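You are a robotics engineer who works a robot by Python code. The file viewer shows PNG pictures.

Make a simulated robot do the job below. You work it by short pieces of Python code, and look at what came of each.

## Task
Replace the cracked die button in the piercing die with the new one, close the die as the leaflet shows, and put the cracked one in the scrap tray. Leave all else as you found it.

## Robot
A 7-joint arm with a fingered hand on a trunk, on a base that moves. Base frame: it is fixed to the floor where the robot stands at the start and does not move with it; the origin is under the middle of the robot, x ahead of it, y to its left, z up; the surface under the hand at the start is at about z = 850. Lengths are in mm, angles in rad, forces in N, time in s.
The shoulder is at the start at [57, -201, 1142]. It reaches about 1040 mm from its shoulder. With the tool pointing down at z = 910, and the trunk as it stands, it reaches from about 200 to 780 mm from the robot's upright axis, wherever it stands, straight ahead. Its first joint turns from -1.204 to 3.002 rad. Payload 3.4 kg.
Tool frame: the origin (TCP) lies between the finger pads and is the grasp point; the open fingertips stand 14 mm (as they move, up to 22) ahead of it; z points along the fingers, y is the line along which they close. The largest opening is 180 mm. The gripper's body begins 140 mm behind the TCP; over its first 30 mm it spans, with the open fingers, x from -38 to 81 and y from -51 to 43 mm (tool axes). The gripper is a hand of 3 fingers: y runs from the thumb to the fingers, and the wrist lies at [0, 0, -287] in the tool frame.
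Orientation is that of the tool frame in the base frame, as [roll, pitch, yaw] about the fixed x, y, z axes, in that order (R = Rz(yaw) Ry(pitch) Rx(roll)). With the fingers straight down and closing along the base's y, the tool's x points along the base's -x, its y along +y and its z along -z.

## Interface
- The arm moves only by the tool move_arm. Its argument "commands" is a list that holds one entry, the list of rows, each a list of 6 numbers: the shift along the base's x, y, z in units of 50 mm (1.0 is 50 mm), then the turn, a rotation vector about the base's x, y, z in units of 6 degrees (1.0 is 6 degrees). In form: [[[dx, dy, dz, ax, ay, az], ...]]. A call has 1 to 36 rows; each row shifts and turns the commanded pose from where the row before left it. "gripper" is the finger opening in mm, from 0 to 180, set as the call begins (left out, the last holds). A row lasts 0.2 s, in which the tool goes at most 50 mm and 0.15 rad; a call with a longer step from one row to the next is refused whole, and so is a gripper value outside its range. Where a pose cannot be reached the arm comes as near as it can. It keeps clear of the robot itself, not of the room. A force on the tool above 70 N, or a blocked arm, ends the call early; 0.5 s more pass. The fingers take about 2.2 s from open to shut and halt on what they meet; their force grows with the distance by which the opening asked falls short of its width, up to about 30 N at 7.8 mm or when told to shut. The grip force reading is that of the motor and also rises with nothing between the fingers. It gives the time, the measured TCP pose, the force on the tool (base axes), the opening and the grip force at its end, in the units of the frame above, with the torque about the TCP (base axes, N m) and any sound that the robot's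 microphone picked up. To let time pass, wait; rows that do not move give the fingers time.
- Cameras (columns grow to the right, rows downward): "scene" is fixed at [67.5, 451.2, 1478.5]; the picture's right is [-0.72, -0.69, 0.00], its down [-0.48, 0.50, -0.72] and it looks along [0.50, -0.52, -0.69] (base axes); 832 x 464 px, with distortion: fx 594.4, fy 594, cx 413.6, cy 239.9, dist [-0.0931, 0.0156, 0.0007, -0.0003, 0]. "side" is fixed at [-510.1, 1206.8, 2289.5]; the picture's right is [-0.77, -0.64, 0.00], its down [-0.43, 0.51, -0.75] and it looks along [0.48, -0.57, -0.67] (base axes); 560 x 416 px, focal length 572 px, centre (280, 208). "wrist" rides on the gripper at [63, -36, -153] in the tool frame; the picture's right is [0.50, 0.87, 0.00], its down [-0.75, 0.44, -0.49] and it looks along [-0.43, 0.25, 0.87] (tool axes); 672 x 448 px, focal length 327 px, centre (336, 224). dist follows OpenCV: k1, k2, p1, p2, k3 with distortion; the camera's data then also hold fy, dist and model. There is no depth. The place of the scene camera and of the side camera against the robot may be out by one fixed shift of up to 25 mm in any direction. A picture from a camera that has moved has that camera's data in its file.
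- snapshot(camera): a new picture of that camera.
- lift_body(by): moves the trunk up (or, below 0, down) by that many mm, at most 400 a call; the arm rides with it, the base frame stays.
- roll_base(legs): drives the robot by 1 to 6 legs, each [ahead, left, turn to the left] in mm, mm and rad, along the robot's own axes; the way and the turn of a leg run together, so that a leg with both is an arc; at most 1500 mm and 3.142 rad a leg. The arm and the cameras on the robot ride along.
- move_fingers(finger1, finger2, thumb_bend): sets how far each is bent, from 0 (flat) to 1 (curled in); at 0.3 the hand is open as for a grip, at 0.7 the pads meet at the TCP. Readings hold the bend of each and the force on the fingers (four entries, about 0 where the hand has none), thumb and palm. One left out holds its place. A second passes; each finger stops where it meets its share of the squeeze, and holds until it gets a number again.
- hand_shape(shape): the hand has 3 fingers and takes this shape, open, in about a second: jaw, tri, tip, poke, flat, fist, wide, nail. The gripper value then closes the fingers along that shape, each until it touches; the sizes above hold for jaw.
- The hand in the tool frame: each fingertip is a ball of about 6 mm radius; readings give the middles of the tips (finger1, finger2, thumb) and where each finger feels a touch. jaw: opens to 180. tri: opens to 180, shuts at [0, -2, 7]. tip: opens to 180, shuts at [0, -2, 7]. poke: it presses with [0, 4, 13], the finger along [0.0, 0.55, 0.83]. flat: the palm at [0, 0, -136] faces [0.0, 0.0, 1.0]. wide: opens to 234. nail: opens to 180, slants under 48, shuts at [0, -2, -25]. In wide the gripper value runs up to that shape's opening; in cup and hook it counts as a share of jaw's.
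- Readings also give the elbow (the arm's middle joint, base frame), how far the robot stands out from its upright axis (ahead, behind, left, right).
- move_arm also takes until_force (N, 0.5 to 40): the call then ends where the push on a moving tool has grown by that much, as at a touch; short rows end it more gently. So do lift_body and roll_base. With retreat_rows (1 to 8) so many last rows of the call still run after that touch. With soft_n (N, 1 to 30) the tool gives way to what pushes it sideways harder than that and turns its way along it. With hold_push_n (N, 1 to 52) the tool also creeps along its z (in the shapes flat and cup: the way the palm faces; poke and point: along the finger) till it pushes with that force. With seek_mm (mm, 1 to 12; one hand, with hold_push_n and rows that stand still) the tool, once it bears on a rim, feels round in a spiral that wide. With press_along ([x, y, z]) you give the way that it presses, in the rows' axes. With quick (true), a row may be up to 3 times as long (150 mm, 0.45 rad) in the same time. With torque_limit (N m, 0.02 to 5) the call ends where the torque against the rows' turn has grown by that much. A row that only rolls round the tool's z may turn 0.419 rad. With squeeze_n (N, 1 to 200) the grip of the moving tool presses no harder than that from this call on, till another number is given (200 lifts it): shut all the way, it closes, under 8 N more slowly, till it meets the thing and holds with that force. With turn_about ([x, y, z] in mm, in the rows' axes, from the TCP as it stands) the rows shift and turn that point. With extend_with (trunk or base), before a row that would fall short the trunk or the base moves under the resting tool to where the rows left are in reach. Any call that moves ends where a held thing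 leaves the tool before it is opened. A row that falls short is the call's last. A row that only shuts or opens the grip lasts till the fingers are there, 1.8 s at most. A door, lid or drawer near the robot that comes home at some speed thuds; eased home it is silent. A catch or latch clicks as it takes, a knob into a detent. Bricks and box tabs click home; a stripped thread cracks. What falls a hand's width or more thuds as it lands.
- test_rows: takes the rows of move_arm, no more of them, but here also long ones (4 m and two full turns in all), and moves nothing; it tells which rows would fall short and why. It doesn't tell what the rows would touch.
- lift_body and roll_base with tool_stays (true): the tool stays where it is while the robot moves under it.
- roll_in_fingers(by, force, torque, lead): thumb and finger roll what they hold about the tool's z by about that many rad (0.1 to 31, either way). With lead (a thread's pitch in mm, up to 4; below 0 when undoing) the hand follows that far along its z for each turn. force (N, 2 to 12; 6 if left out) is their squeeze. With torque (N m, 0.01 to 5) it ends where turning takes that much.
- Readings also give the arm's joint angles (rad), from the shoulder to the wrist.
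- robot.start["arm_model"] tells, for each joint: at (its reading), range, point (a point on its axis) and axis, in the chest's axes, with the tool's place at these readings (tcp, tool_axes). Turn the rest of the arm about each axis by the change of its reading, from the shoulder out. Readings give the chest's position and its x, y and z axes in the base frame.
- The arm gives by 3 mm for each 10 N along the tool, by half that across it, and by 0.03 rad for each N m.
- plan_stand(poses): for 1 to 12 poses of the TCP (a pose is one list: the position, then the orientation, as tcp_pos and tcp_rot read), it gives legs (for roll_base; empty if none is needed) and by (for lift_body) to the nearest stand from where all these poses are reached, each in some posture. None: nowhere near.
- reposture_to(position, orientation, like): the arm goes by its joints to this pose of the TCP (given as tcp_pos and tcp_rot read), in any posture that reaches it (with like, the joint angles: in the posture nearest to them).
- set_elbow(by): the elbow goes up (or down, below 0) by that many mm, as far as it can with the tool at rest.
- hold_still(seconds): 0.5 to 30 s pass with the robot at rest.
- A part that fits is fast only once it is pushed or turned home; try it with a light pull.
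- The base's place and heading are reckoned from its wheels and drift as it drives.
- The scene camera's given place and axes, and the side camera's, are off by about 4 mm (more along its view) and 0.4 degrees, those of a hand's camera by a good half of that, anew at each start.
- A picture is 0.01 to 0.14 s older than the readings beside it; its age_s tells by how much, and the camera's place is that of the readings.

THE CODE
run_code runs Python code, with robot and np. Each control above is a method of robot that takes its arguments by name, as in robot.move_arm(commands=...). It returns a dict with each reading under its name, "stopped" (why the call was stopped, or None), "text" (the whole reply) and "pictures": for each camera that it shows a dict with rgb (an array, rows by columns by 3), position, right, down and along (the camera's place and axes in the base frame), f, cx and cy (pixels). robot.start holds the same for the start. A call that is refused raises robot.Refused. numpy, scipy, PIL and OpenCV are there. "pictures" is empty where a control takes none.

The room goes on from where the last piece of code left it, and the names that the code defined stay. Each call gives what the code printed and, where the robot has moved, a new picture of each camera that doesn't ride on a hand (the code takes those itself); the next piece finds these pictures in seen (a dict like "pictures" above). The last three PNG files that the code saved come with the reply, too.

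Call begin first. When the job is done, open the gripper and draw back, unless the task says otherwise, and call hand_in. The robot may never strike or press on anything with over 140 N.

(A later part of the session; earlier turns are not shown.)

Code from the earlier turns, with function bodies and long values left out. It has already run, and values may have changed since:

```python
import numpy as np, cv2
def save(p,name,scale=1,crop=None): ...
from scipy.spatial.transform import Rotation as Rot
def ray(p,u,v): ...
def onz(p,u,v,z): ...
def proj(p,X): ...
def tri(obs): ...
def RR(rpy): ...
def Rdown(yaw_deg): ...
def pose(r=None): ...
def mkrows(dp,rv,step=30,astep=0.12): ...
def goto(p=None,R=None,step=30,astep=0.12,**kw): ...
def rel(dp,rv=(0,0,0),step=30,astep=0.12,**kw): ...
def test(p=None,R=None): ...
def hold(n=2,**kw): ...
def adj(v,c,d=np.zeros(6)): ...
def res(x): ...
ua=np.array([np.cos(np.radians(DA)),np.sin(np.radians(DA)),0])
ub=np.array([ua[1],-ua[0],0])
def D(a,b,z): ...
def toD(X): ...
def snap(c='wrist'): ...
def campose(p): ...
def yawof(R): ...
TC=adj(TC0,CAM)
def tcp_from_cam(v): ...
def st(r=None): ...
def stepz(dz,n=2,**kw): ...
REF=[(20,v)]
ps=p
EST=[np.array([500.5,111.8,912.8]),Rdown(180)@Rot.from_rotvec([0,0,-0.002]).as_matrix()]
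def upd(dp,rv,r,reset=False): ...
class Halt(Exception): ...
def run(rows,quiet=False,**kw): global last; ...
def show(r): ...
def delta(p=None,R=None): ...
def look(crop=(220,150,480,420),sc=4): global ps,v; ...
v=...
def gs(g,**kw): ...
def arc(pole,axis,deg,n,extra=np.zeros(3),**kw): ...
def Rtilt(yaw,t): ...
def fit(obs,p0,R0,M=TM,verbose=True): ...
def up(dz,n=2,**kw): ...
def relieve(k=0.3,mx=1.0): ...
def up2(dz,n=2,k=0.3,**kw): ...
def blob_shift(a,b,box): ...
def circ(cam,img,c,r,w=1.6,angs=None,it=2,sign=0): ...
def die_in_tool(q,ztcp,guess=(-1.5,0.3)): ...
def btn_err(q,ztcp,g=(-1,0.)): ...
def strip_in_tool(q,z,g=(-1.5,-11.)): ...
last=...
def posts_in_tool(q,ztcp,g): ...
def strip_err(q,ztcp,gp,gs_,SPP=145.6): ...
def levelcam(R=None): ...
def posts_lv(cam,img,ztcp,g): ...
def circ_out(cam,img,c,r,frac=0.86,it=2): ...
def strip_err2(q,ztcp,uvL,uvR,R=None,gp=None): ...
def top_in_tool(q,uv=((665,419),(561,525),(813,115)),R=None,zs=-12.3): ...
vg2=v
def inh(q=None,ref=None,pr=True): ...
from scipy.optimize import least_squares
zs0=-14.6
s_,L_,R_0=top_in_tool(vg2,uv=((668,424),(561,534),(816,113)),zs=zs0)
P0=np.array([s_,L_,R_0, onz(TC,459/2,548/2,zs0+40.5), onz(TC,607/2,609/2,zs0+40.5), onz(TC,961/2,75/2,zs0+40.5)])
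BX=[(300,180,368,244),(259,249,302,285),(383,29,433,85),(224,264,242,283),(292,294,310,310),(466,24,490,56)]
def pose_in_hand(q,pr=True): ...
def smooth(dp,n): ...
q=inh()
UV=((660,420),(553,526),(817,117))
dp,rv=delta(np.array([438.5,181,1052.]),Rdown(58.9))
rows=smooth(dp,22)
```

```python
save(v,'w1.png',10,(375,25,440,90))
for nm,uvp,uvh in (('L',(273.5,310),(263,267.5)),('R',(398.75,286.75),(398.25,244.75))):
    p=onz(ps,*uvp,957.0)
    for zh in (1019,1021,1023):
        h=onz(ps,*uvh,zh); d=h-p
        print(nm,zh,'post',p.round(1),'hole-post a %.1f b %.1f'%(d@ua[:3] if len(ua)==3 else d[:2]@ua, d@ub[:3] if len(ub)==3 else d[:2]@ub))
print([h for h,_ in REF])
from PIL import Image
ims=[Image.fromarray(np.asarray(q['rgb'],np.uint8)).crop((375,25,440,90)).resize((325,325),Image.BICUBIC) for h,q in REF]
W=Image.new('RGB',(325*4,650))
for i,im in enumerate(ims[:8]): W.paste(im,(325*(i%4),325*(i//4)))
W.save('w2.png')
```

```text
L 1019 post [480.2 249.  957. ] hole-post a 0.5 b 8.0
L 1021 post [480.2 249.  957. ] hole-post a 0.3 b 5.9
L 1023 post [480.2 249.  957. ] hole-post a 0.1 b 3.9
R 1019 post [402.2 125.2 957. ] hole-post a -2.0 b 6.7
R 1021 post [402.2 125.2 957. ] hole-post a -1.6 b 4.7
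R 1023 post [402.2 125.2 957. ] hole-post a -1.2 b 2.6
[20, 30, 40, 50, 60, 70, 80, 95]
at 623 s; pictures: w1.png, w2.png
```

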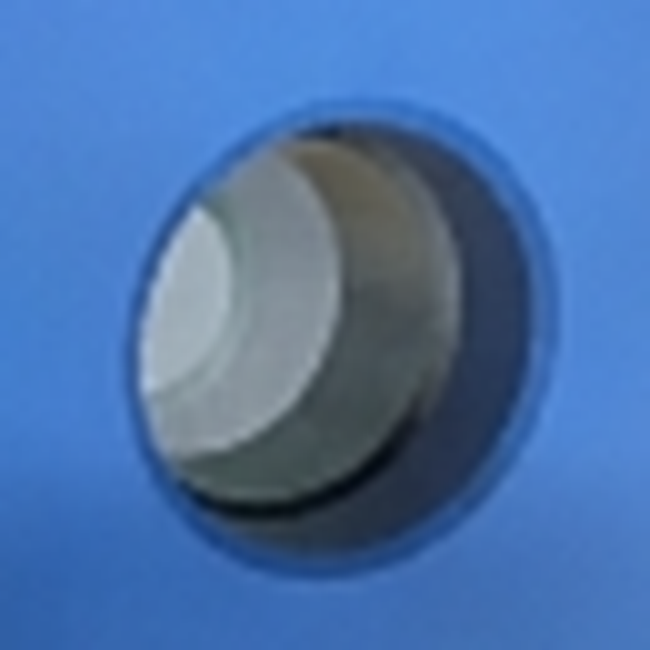

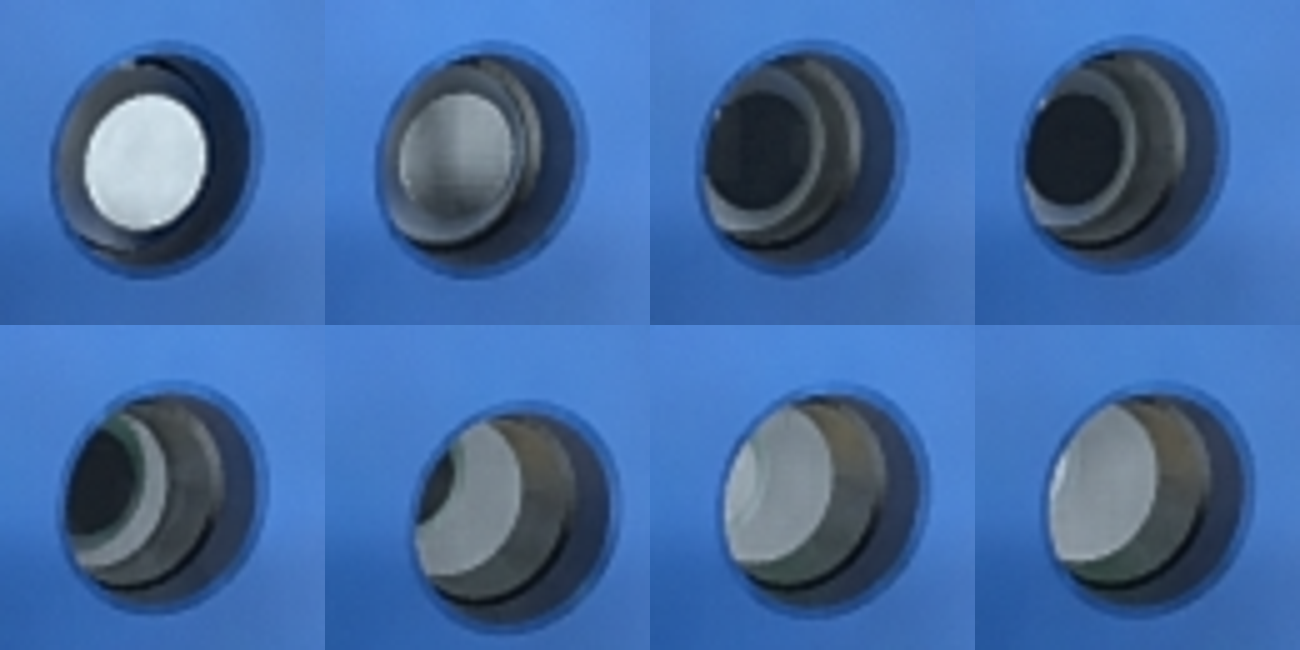

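```python
def circfit(pts,z,r=None):
    P=np.array([onz(TC,375+x/10,25+y/10,z)[:2] for x,y in pts])
    f=lambda c: np.linalg.norm(P-c[:2],axis=1)-(r if r else c[2])
    s=least_squares(f,np.r_[P.mean(0)+[0,-3]] if r else np.r_[P.mean(0)+[0,-3],8]); return s.x.round(2),np.round(s.fun,2)
print('post top',circfit([(200,206),(222,235),(230,280),(222,325),(195,368),(150,396)],95,6.2))
print('bush bottom',circfit([(280,150),(320,195),(340,275),(322,350),(270,420),(180,458)],73.2))
print('bush top',circfit([(330,138),(420,185),(460,290),(420,395),(340,480),(260,500)],45.2))
cam=levelcam(np.array(Rot.from_euler('xyz',last['tcp_rot']).as_matrix()))
print(TC)
```

```text
post top (array([72.9 ,  1.41]), array([ 0.11,  0.1 , -0.08, -0.1 , -0.02,  0.18]))
bush bottom (array([73.51,  1.03,  9.13]), array([-0.07,  0.04,  0.11, -0.06, -0.08,  0.06]))
bush top (array([73.87,  2.2 ,  8.78]), array([-0.2 ,  0.13,  0.36, -0.41, -0.07,  0.19]))
{'position': array([  62.68,  -33.3 , -153.02]), 'right': array([0.5 , 0.87, 0.  ]), 'along': array([-0.43,  0.24,  0.87]), 'f': 327.3, 'cx': 336.0, 'cy': 224.0, 'down': array([-0.76,  0.44, -0.49])}
at 623 s; pictures: none, as the robot has not moved
```

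```python
ub3=np.r_[ub[:2],0]; ua3=np.r_[ua[:2],0]
rel(-0.9*ub3+0.5*ua3+np.array([0,0,-11]),rv=(0,0,np.radians(0.4)),step=3,until_force=4); hold(3)
rel([0,0,-6],step=1.5,until_force=4); hold(3)
look((230,170,450,400),4); save(v,'w1.png',10,(375,25,440,90))
top_in_tool(v,uv=UV,zs=zs0)
```

```text
t 624.2 pos [437.8, 182.0, 1041.0] est [ 438.   181.9 1041. ] F [-0.2, -0.7, -9.3] T [0.01, 0.02, 0.01] w 28.2 ff [15.7, 12.0, 16.3]  []
t 625.5 pos [437.9, 182.1, 1041.1] est [ 438.   181.9 1041. ] F [0.07, 0.15, -8.34] T [-0.02, 0.02, 0.01] w 28.1 ff [15.8, 11.8, 16.1]  []
t 627.0 pos [437.7, 181.6, 1034.1] est [ 437.9  181.8 1034.8] F [0.0, -0.1, -9.2] T [-0.03, 0.01, 0.01] w 28.6 ff [15.7, 12.0, 16.0]  []
t 628.3 pos [437.7, 181.5, 1034.2] est [ 437.9  181.8 1034.8] F [-0.17, 0.02, -8.32] T [0.01, 0.02, 0.0] w 28.0 ff [15.7, 11.9, 15.9]  []
shank [-0.22 -0.63] 15.01 L [-71.53  -3.44] 11.82 R [73.    1.74] 10.51 mid [ 0.74 -0.85] sp 144.62 ang 2.05
at 628 s; pictures: scene, side, w0.png, s.png, w1.png
```

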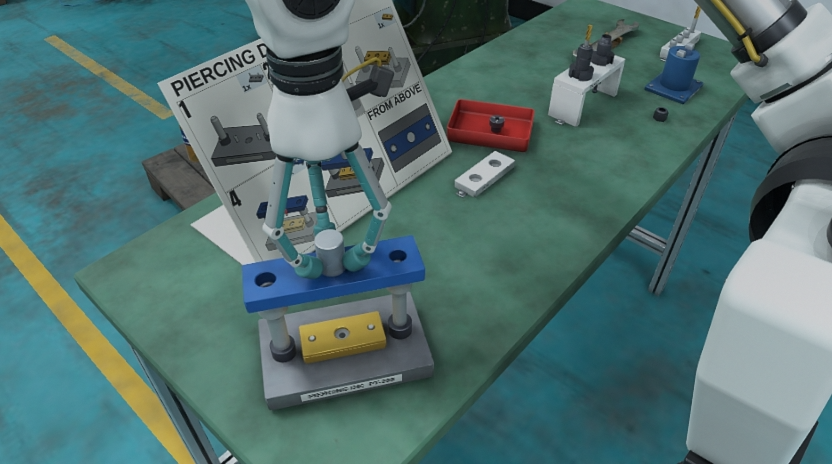

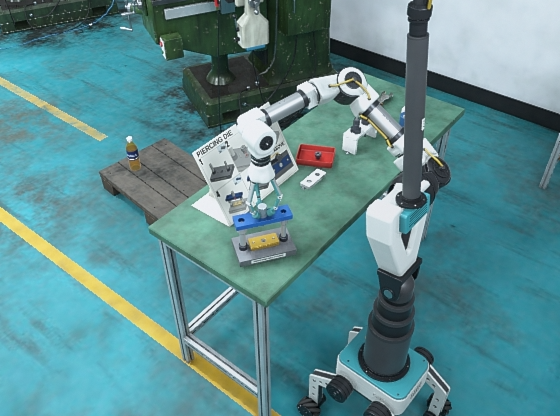

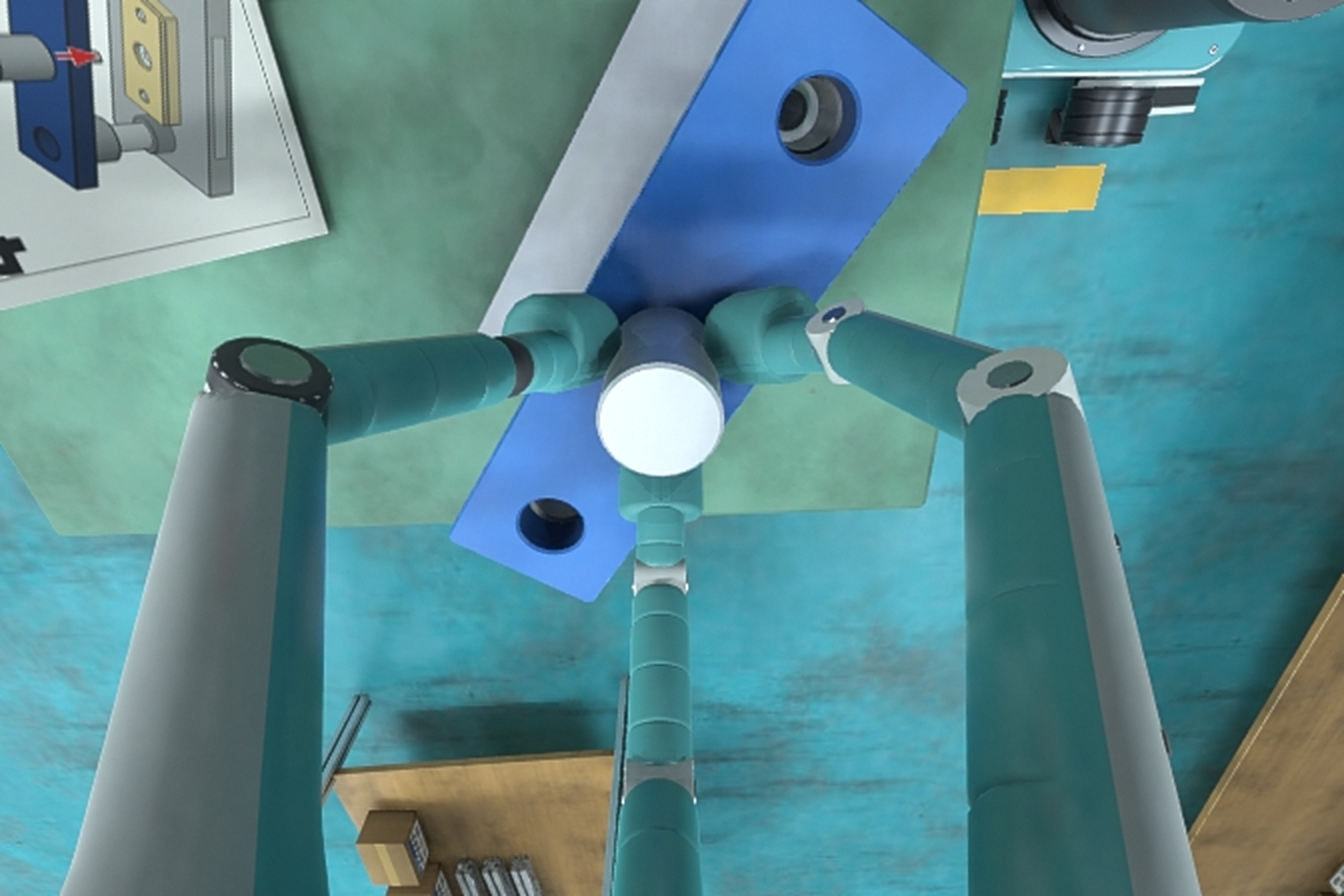

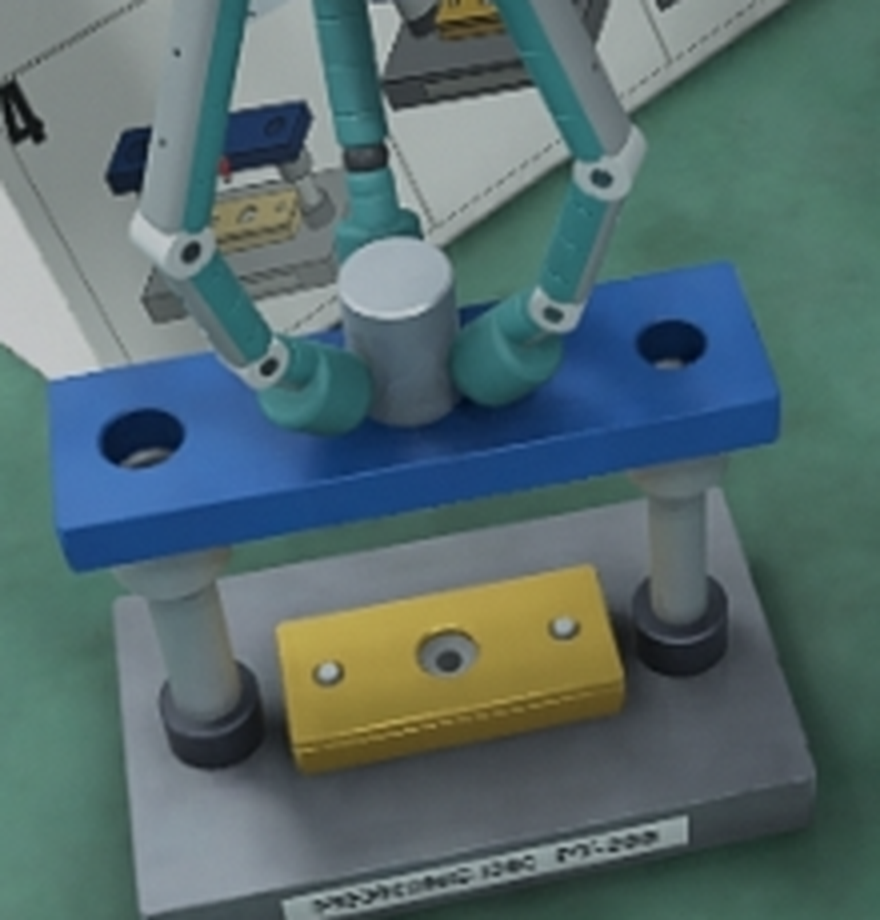

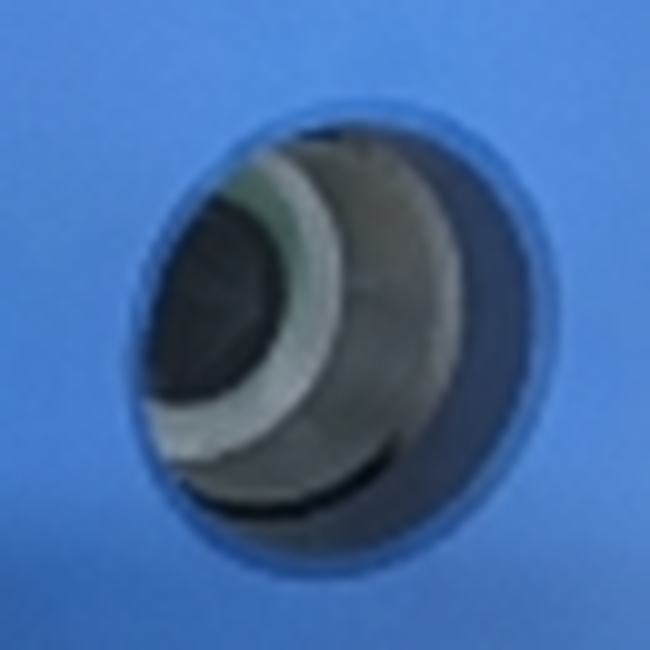

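```python
def down(dz,n=3,uf=5):
    d=relieve(0.3,0.8)+np.array([0,0,-dz])
    r=run([np.r_[d/n/50,0,0,0]]*n,quiet=True,until_force=uf); st=r['stopped']
    hold(2,quiet=True); show(last)
    return st
for i in range(6):
    st=down(4)
    if st or last['mean force'][2]>-4: print('stop',st); break
look((230,170,450,400),4); save(v,'w1.png',10,(375,25,440,90))
top_in_tool(v,uv=UV,zs=zs0)
```

```text
t 630.7 pos [438.6, 180.9, 1030.4] est [ 438.   181.6 1030.7] F [0.08, 0.01, -8.41] T [0.01, 0.01, -0.01] w 28.0 ff [15.7, 11.7, 16.0]  []
t 633.1 pos [437.6, 181.1, 1028.0] est [ 437.9  181.5 1027. ] F [0.01, -0.02, -8.05] T [0.03, 0.02, 0.02] w 28.1 ff [15.9, 12.2, 16.3]  []
t 635.5 pos [439.1, 182.0, 1022.6] est [ 438.2  181.6 1022.9] F [-0.54, 0.38, -8.4] T [0.02, 0.02, 0.0] w 28.2 ff [15.9, 12.1, 15.9]  []
t 637.9 pos [438.4, 181.8, 1019.9] est [ 438.1  181.8 1019.1] F [-0.1, -0.01, -8.22] T [0.03, 0.03, 0.0] w 28.3 ff [15.8, 11.8, 16.1]  []
t 640.3 pos [438.6, 182.1, 1015.5] est [ 438.1  181.8 1015.1] F [0.48, -0.05, -8.52] T [-0.01, -0.02, 0.0] w 28.2 ff [15.7, 11.9, 16.3]  []
t 642.7 pos [439.0, 182.6, 1010.0] est [ 438.4  182.  1010.9] F [-0.21, -0.33, -8.33] T [-0.02, 0.02, 0.0] w 28.3 ff [16.0, 11.9, 16.3]  []
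shank [-0.15 -0.69] 14.99 L [-70.95  -3.51] 11.80 R [73.13  1.71] 10.54 mid [ 1.09 -0.9 ] sp 144.17 ang 2.07
at 643 s; pictures: scene, side, w0.png, s.png, w1.png
```

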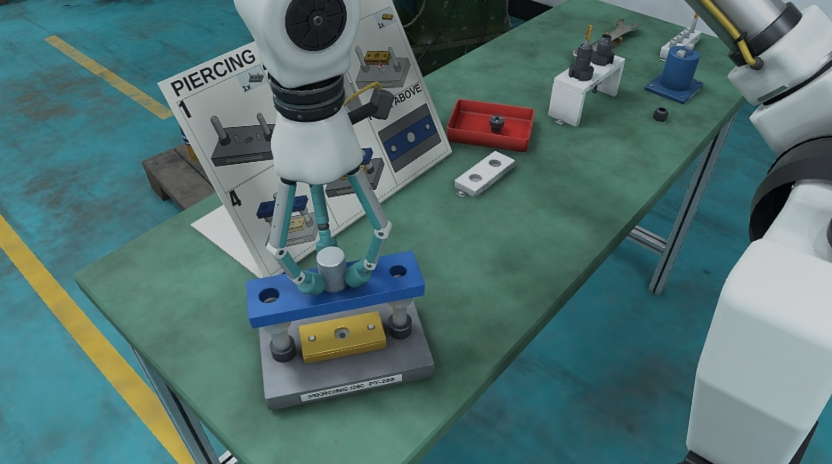

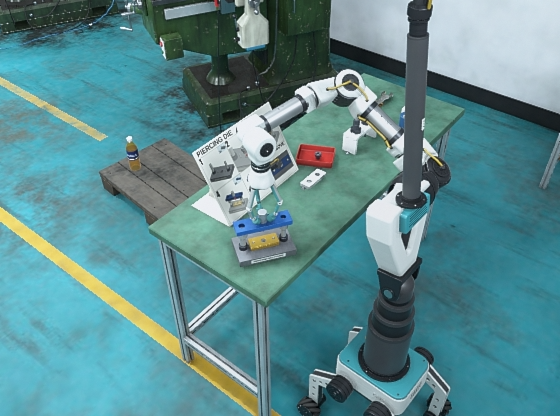

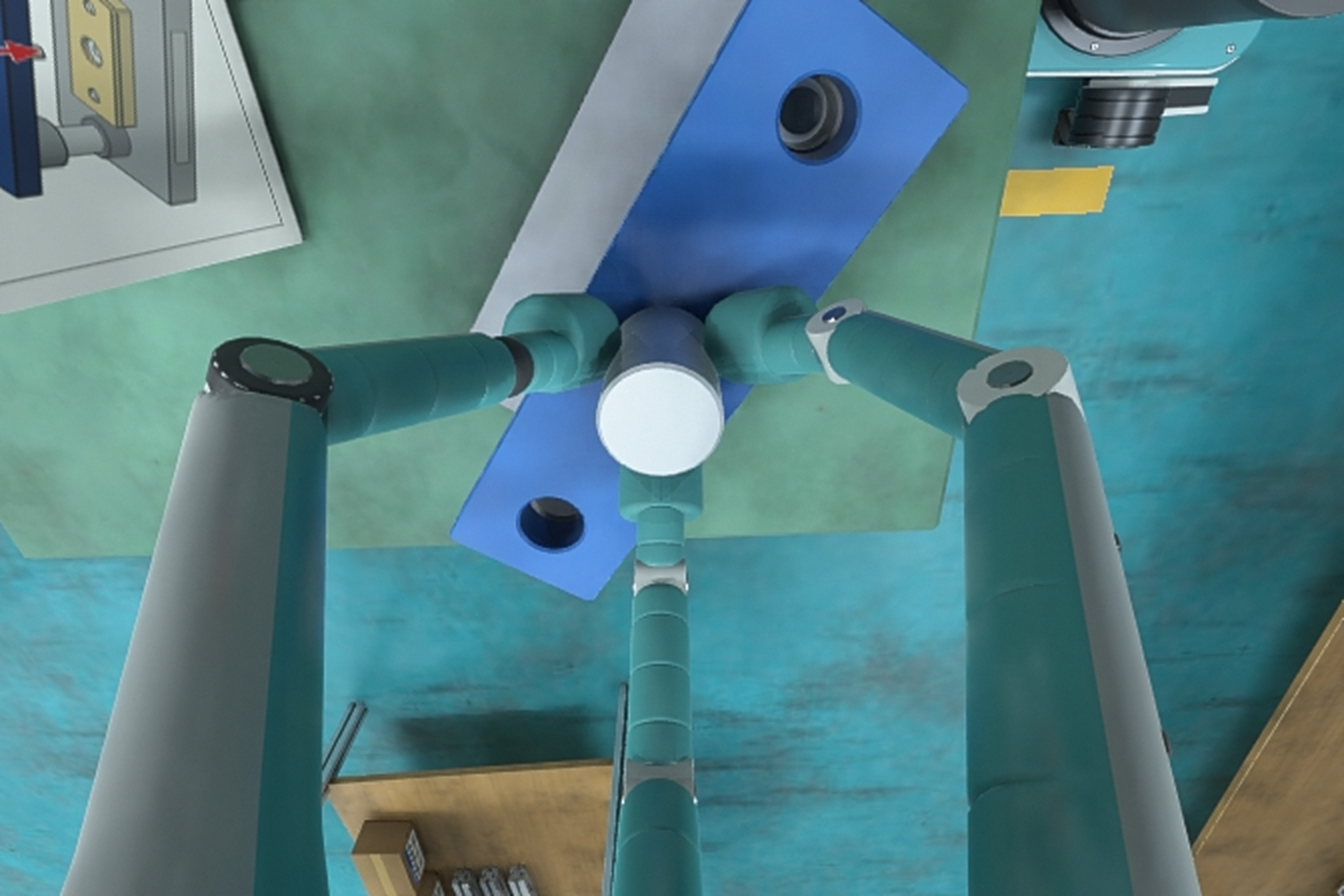

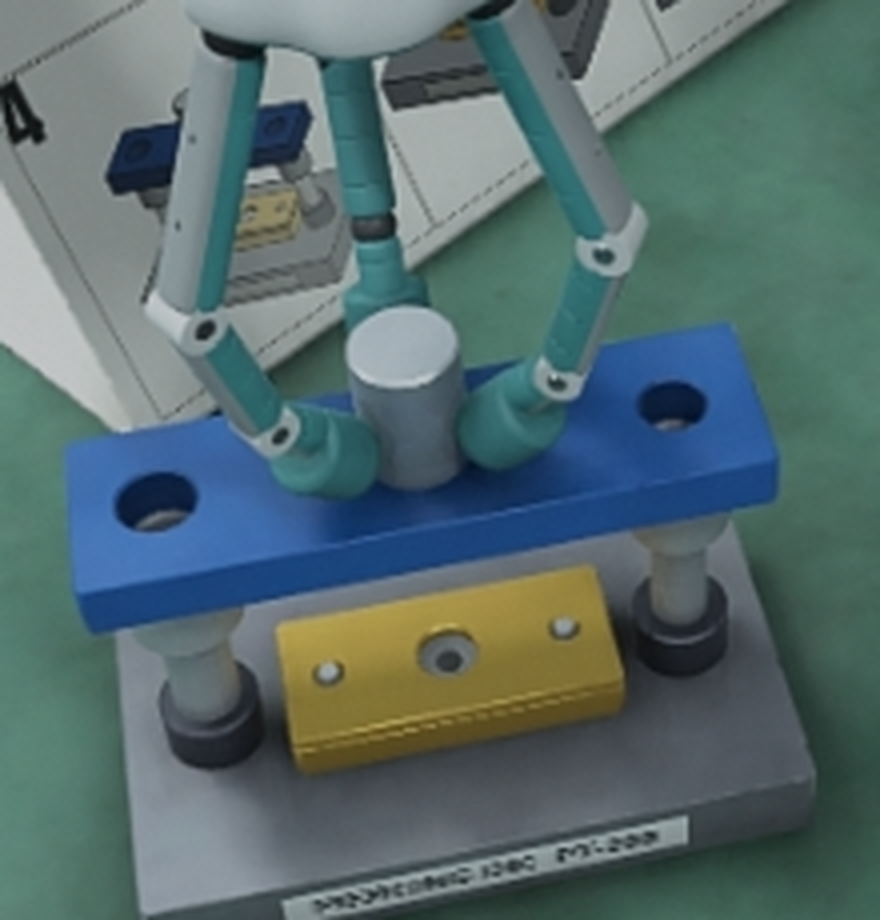

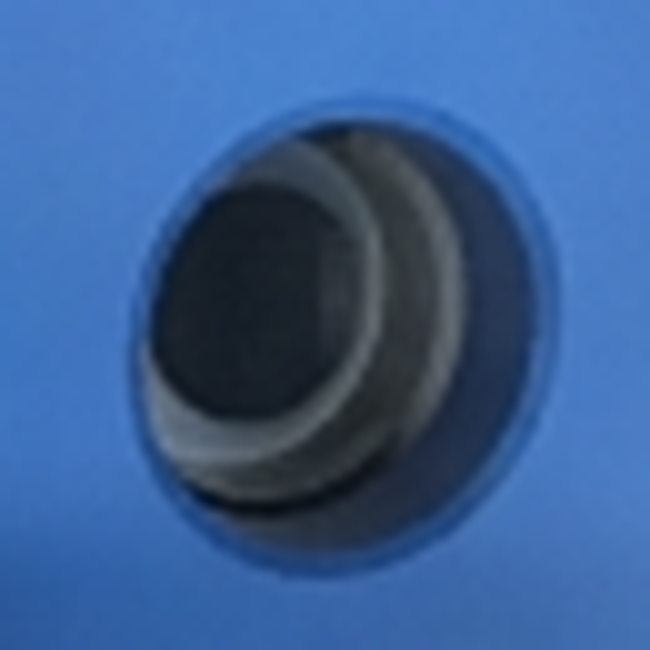

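```python
for i in range(14):
    dz=6 if EST[0][2]>984 else 3
    st=down(dz)
    if st or last['mean force'][2]>-2.5 or EST[0][2]<966: print('stop',st); break
look((230,200,450,430),4)
print([l for l in last['text'].split('\n') if 'sound' in l])
```

```text
t 645.1 pos [437.5, 183.4, 1004.5] est [ 438.2  182.1 1004.8] F [0.01, -1.16, -8.23] T [-0.02, -0.04, -0.01] w 28.1 ff [15.9, 11.4, 16.3]  []
t 647.5 pos [438.0, 181.2, 999.8] est [438.1 181.7 999. ] F [-0.15, 0.07, -8.58] T [0.02, -0.05, 0.02] w 28.1 ff [16.1, 12.0, 16.4]  []
t 649.9 pos [438.6, 182.2, 993.8] est [438.2 181.8 993.1] F [0.17, 0.0, -8.4] T [0.08, 0.0, 0.02] w 28.0 ff [15.8, 12.2, 16.0]  []
t 652.3 pos [438.1, 181.3, 987.7] est [438.2 181.7 987.2] F [0.94, 0.61, -8.31] T [0.02, -0.04, 0.03] w 28.0 ff [15.5, 12.2, 16.1]  []
t 654.7 pos [437.5, 181.8, 981.3] est [438.3 181.9 981.3] F [0.28, 0.45, -8.34] T [0.04, -0.04, 0.02] w 28.1 ff [15.8, 12.3, 16.4]  []
t 657.1 pos [437.9, 181.7, 977.7] est [438.3 181.9 978.1] F [0.08, -0.18, -8.35] T [-0.02, 0.06, 0.07] w 27.9 ff [15.7, 11.9, 16.3]  []
t 659.5 pos [437.0, 182.7, 976.1] est [438.1 182.1 975.3] F [0.33, 0.01, -8.57] T [0.01, -0.05, 0.02] w 28.2 ff [15.7, 12.1, 16.2]  []
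t 661.9 pos [438.4, 183.1, 971.3] est [438.2 182.3 972.1] F [0.25, 0.14, -8.36] T [-0.01, -0.02, 0.04] w 27.8 ff [15.7, 12.3, 16.4]  []
t 664.3 pos [437.1, 182.9, 971.3] est [438.1 182.5 969.5] F [-0.57, 0.52, -4.11] T [0.05, 0.02, 0.01] w 28.3 ff [16.5, 12.8, 15.9]  []
t 666.8 pos [436.8, 183.2, 971.4] est [437.8 182.6 971.2] F [0.57, -1.6, -5.05] T [0.01, -0.04, 0.03] w 28.0 ff [16.1, 11.8, 16.8]  []
stop stopped in row 3: the force on the tool changed by as much as was asked; the commanded pose now lies on the row's line, as far along as the tool got
[]
at 667 s; pictures: scene, side, w0.png, s.png
```

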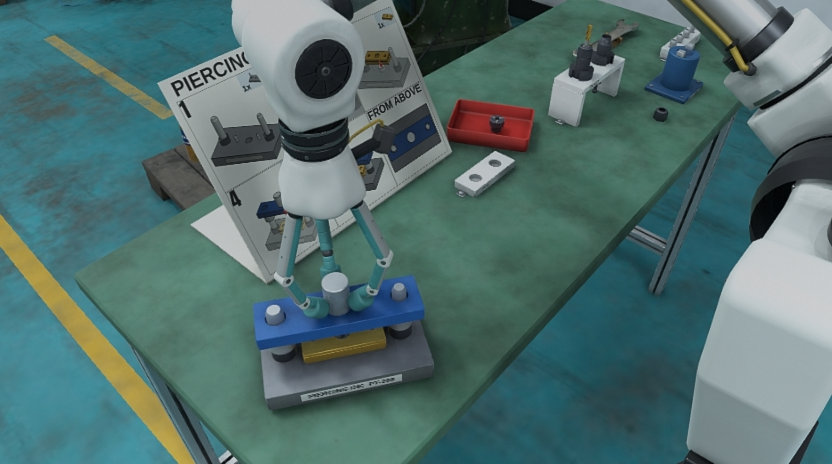

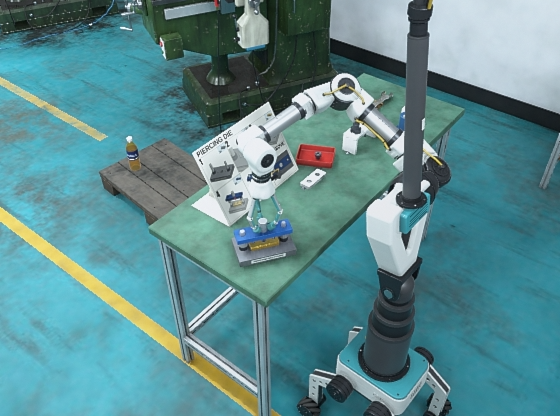

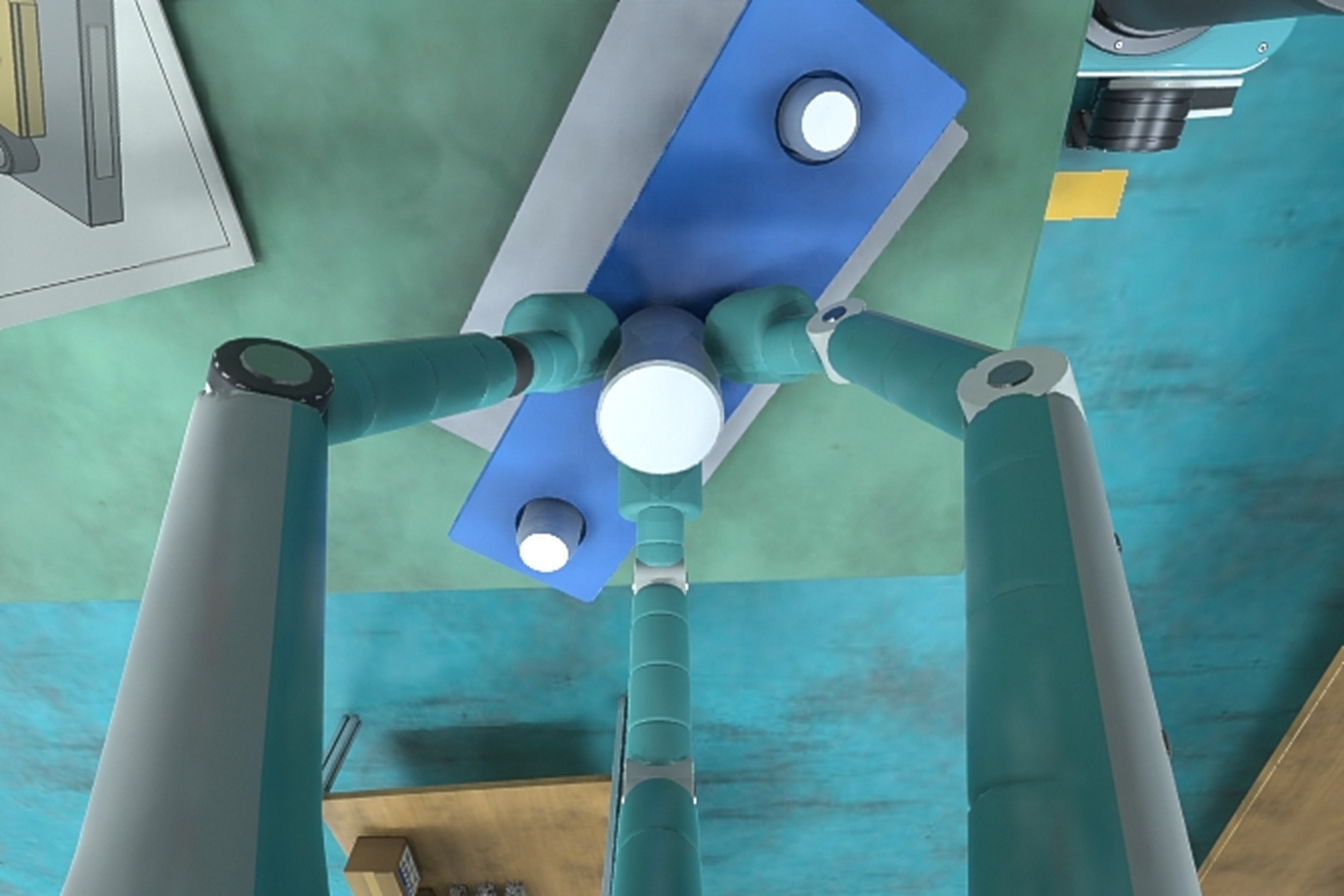

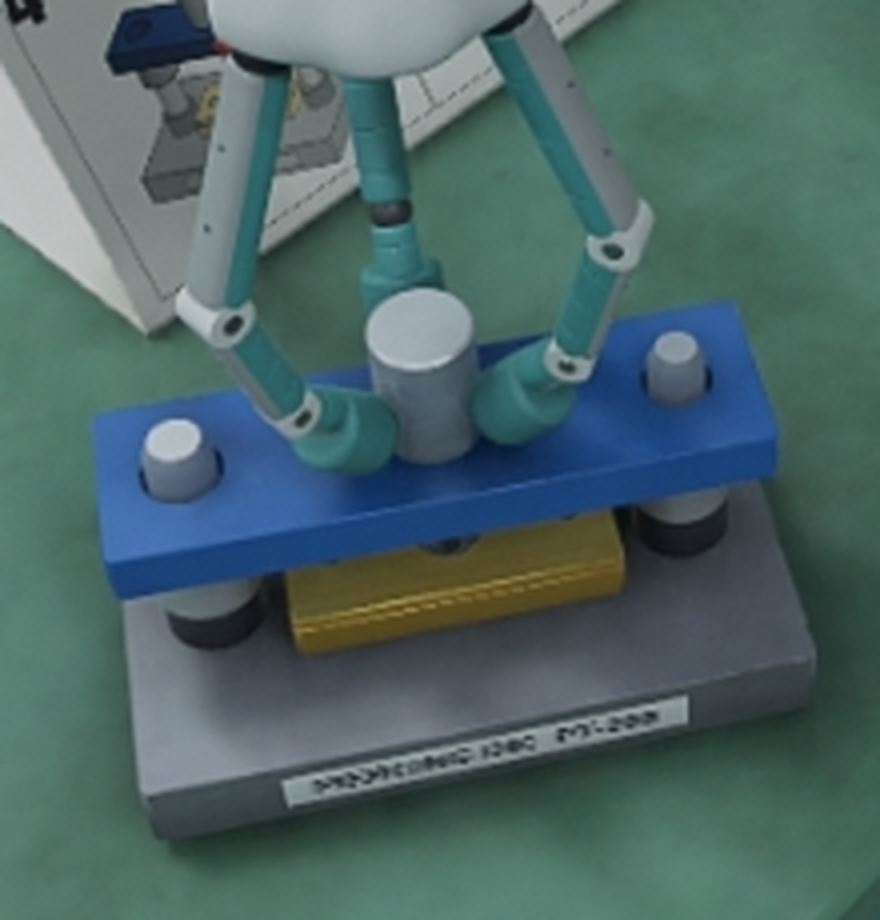

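```python
for i in range(4):
    run([np.r_[(relieve(0.3,0.6)+[0,0,-1.3])/50,0,0,0]]+[[0]*6]*3)
    if last['mean force'][2]>4: break
run([[0,0,max(0,last['mean force'][2])*0.3/50,0,0,0]]+[[0]*6]*3)
gs(40); gs(60)
run(smooth([0,0,110],10)); 
look((230,200,450,430),4)
A=Image.fromarray(np.asarray(robot.start['pictures']['scene']['rgb'],np.uint8)).crop((240,250,450,420)).resize((840,680),Image.BICUBIC)
B=Image.fromarray(np.asarray(ps['rgb'],np.uint8)).crop((240,250,450,420)).resize((840,680),Image.BICUBIC)
W=Image.new('RGB',(1680,680)); W.paste(A,(0,0)); W.paste(B,(840,0)); W.save('cmp.png')
s0_=robot.start['pictures']['scene']
for nm,b in dict(L=(256,300,295,335),R=(385,275,428,310),shank=(320,270,352,300),label=(295,370,405,405),strip=(300,338,390,365)).items(): print(nm,blob_shift(s0_,ps,b).round(2))
```

```text
t 668.3 pos [436.7, 182.7, 971.3] est [437.5 182.3 970.4] F [0.74, 1.2, -3.77] T [0.0, -0.01, 0.06] w 28.0 ff [15.5, 12.8, 16.7]  []
t 669.8 pos [437.0, 182.7, 971.1] est [437.6 182.7 969.6] F [-0.39, 0.83, -1.38] T [0.01, 0.0, 0.02] w 28.1 ff [16.4, 12.9, 16.7]  []
t 671.3 pos [436.9, 182.9, 970.8] est [437.3 182.9 968.8] F [0.41, -0.44, 1.4] T [0.03, 0.03, 0.04] w 28.5 ff [16.2, 12.9, 17.2]  []
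t 672.8 pos [438.7, 182.6, 969.4] est [437.7 182.7 967.9] F [-0.18, -0.28, 3.91] T [-0.05, -0.02, 0.0] w 28.7 ff [16.8, 13.3, 17.2]  []
t 674.3 pos [439.2, 182.7, 969.5] est [438.  182.7 969.1] F [-1.68, -1.46, 2.75] T [-0.02, 0.0, -0.02] w 28.8 ff [17.3, 13.2, 16.4]  []
40 w 41.4 gf 0.0 ff [0.0, 0.1, 0.1] F [-0.14, 0.22, -0.01] [[22.1, 12.0, 7.1], [-23.4, 12.9, 7.2], [0.2, -25.9, 6.7]] None
60 w 61.0 gf 0.0 ff [0.1, 0.0, 0.0] F [-0.1, -0.16, 0.28] [[30.8, 18.0, 6.4], [-31.2, 18.2, 6.9], [-0.7, -35.8, 7.6]] None
t 681.6 pos [438.9, 181.7, 1075.4] est [ 438.2  182.5 1078.4] F [-0.1, -0.4, -0.3] T [0.03, 0.0, 0.01] w 60.8 ff [0.1, 0.0, 0.0]  []
L [ 0.02 -0.03  1.  ]
R [0.03 0.09 0.92]
shank [-0.08 -0.11  1.  ]
label [-0.12 -0.04  0.99]
strip [ 0.15 -0.    0.98]
at 682 s; pictures: scene, side, w0.png, s.png, cmp.png
```

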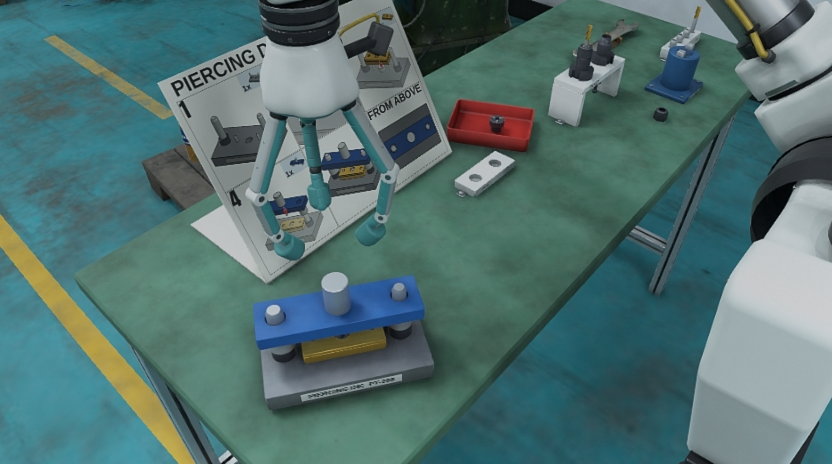

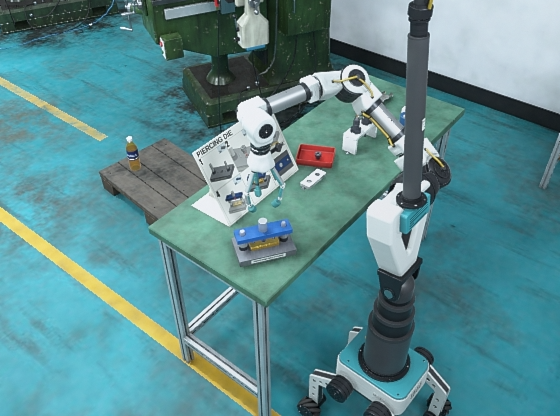

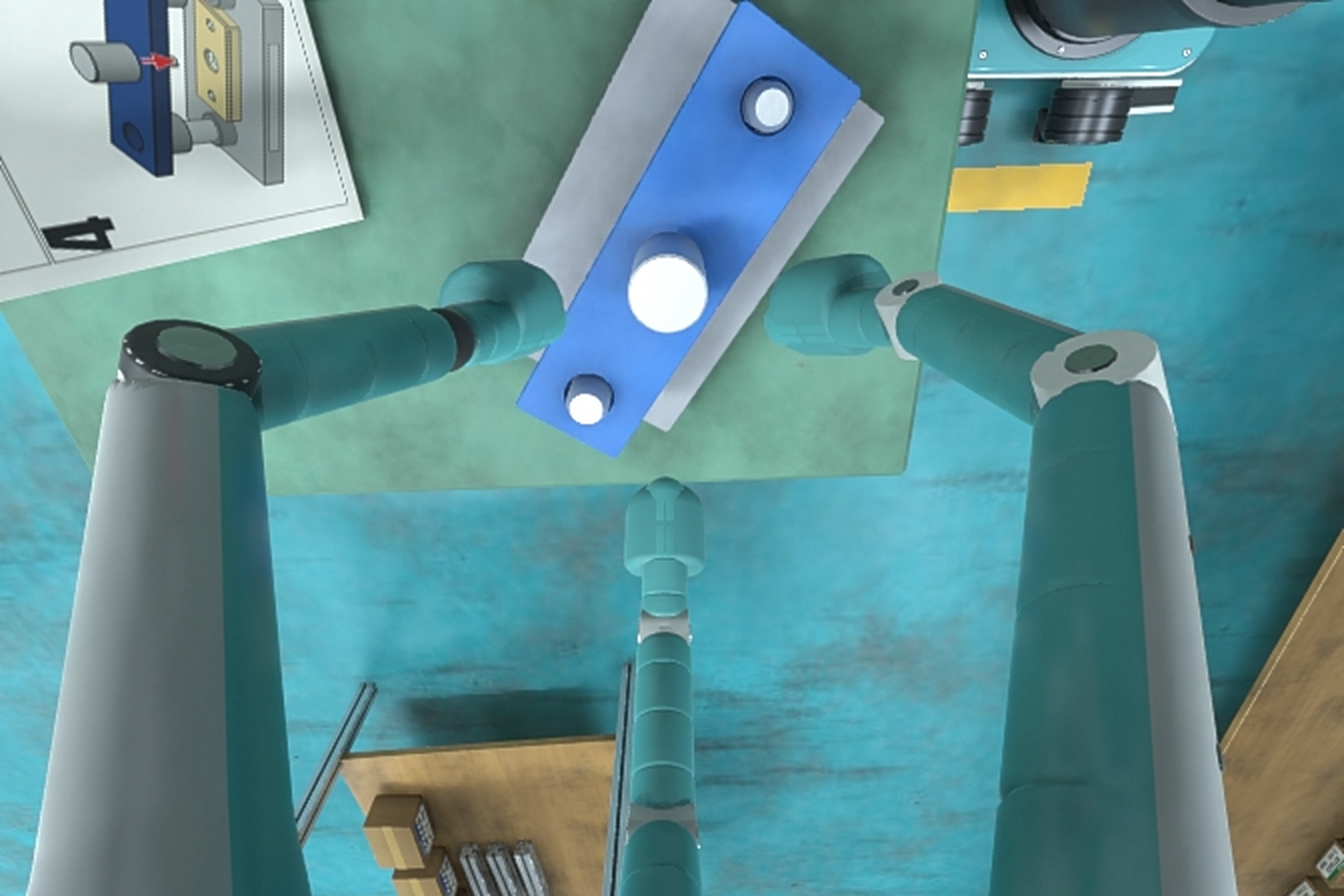

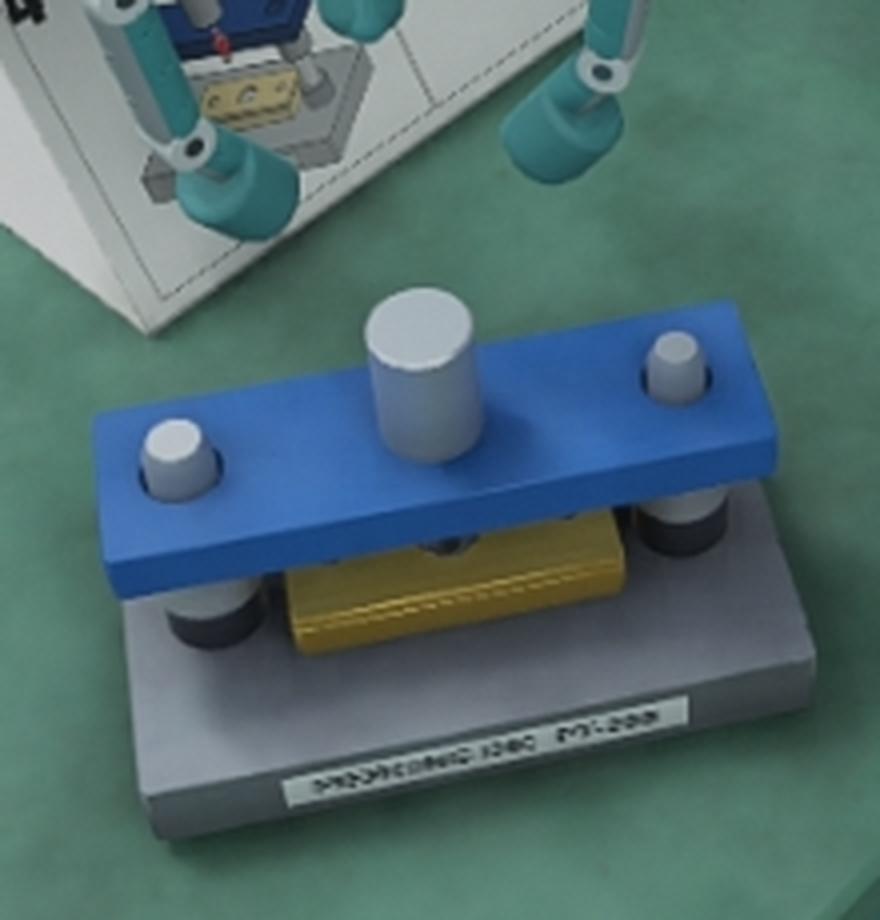

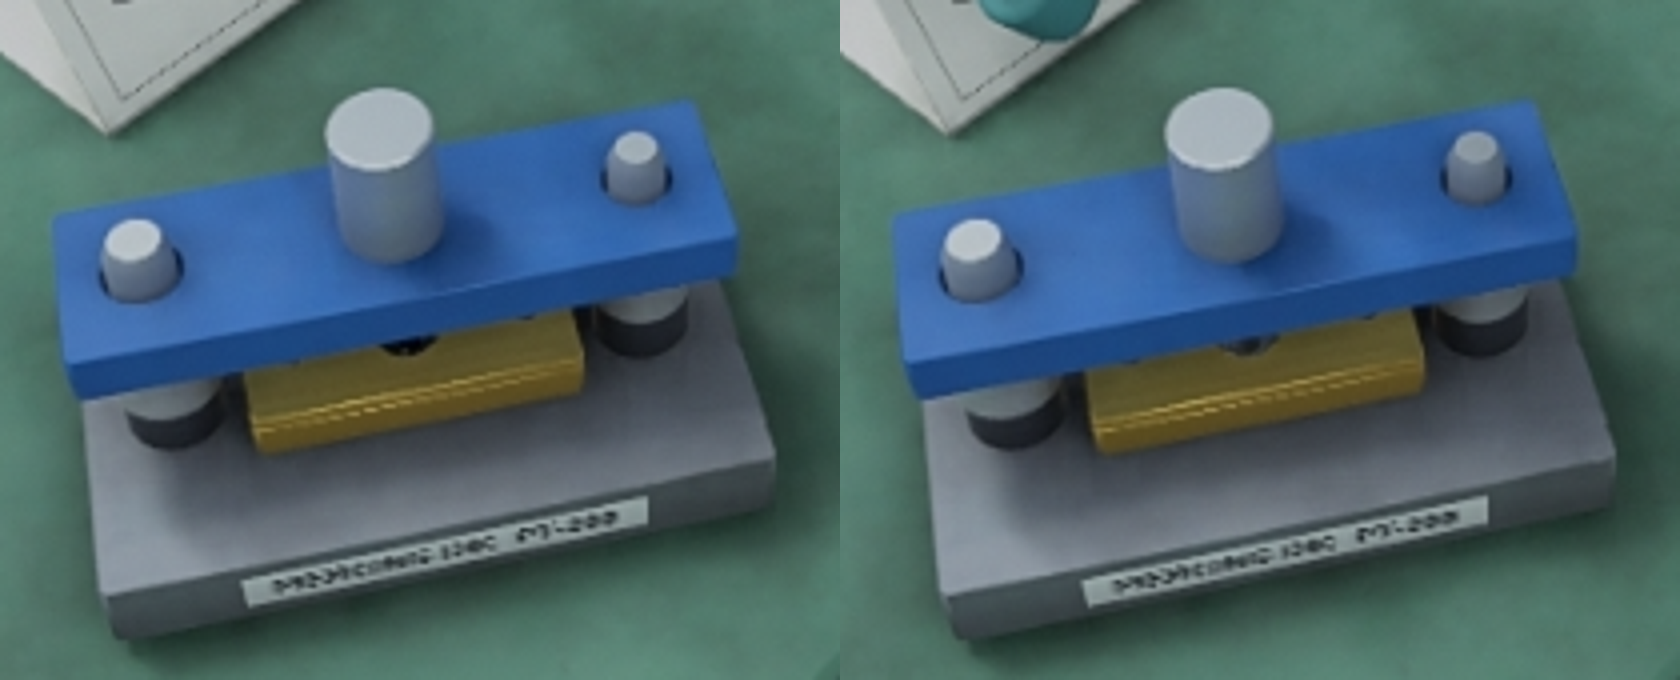

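```python
print(robot.start['tcp_pos'],robot.start['tcp_rot'])
goto(np.array([400,130,1130.]),None,step=20)
hold(6,gripper=150,squeeze_n=200)
ps=snap('scene')
W=Image.new('RGB',(1248,1392))
W.paste(Image.fromarray(np.asarray(s0_['rgb'],np.uint8)).resize((1248,696),Image.BICUBIC),(0,0)); W.paste(Image.fromarray(np.asarray(ps['rgb'],np.uint8)).resize((1248,696),Image.BICUBIC),(0,696)); W.save('cmp.png')
save(ps,'s.png',8,(435,90,545,205))
for nm,b in dict(tray=(447,98,480,145),holder=(452,180,475,200),rack=(548,60,625,128),blue=(645,45,705,104),nut=(650,103,672,125),leaf=(160,70,240,160),die=(250,270,435,412)).items(): print(nm,blob_shift(s0_,ps,b).round(2))
```

```text
[439.8, 49.1, 1073.0] [3.139, -0.001, 3.14]
t 683.1 pos [400.0, 129.8, 1126.3] est [ 400.   130.  1129.3] F [0.2, -0.9, -0.7] T [0.02, -0.03, 0.0] w 60.8 ff [0.0, 0.0, 0.0]  []
t 685.5 pos [400.3, 130.1, 1126.4] est [ 400.   130.  1129.3] F [-0.02, -0.07, 0.08] T [0.0, -0.01, -0.02] w 148.9 ff [0.1, 0.0, 0.0]  []
tray [-0.99  0.22  0.55]
holder [-5.66 -2.79  0.74]
rack [ 0. -0.  1.]
blue [0.04 0.05 0.96]
nut [-0.    0.01  1.  ]
leaf [-0.01  0.02  0.99]
die [-0.05 -0.06  1.  ]
at 686 s; pictures: scene, side, cmp.png, s.png
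```

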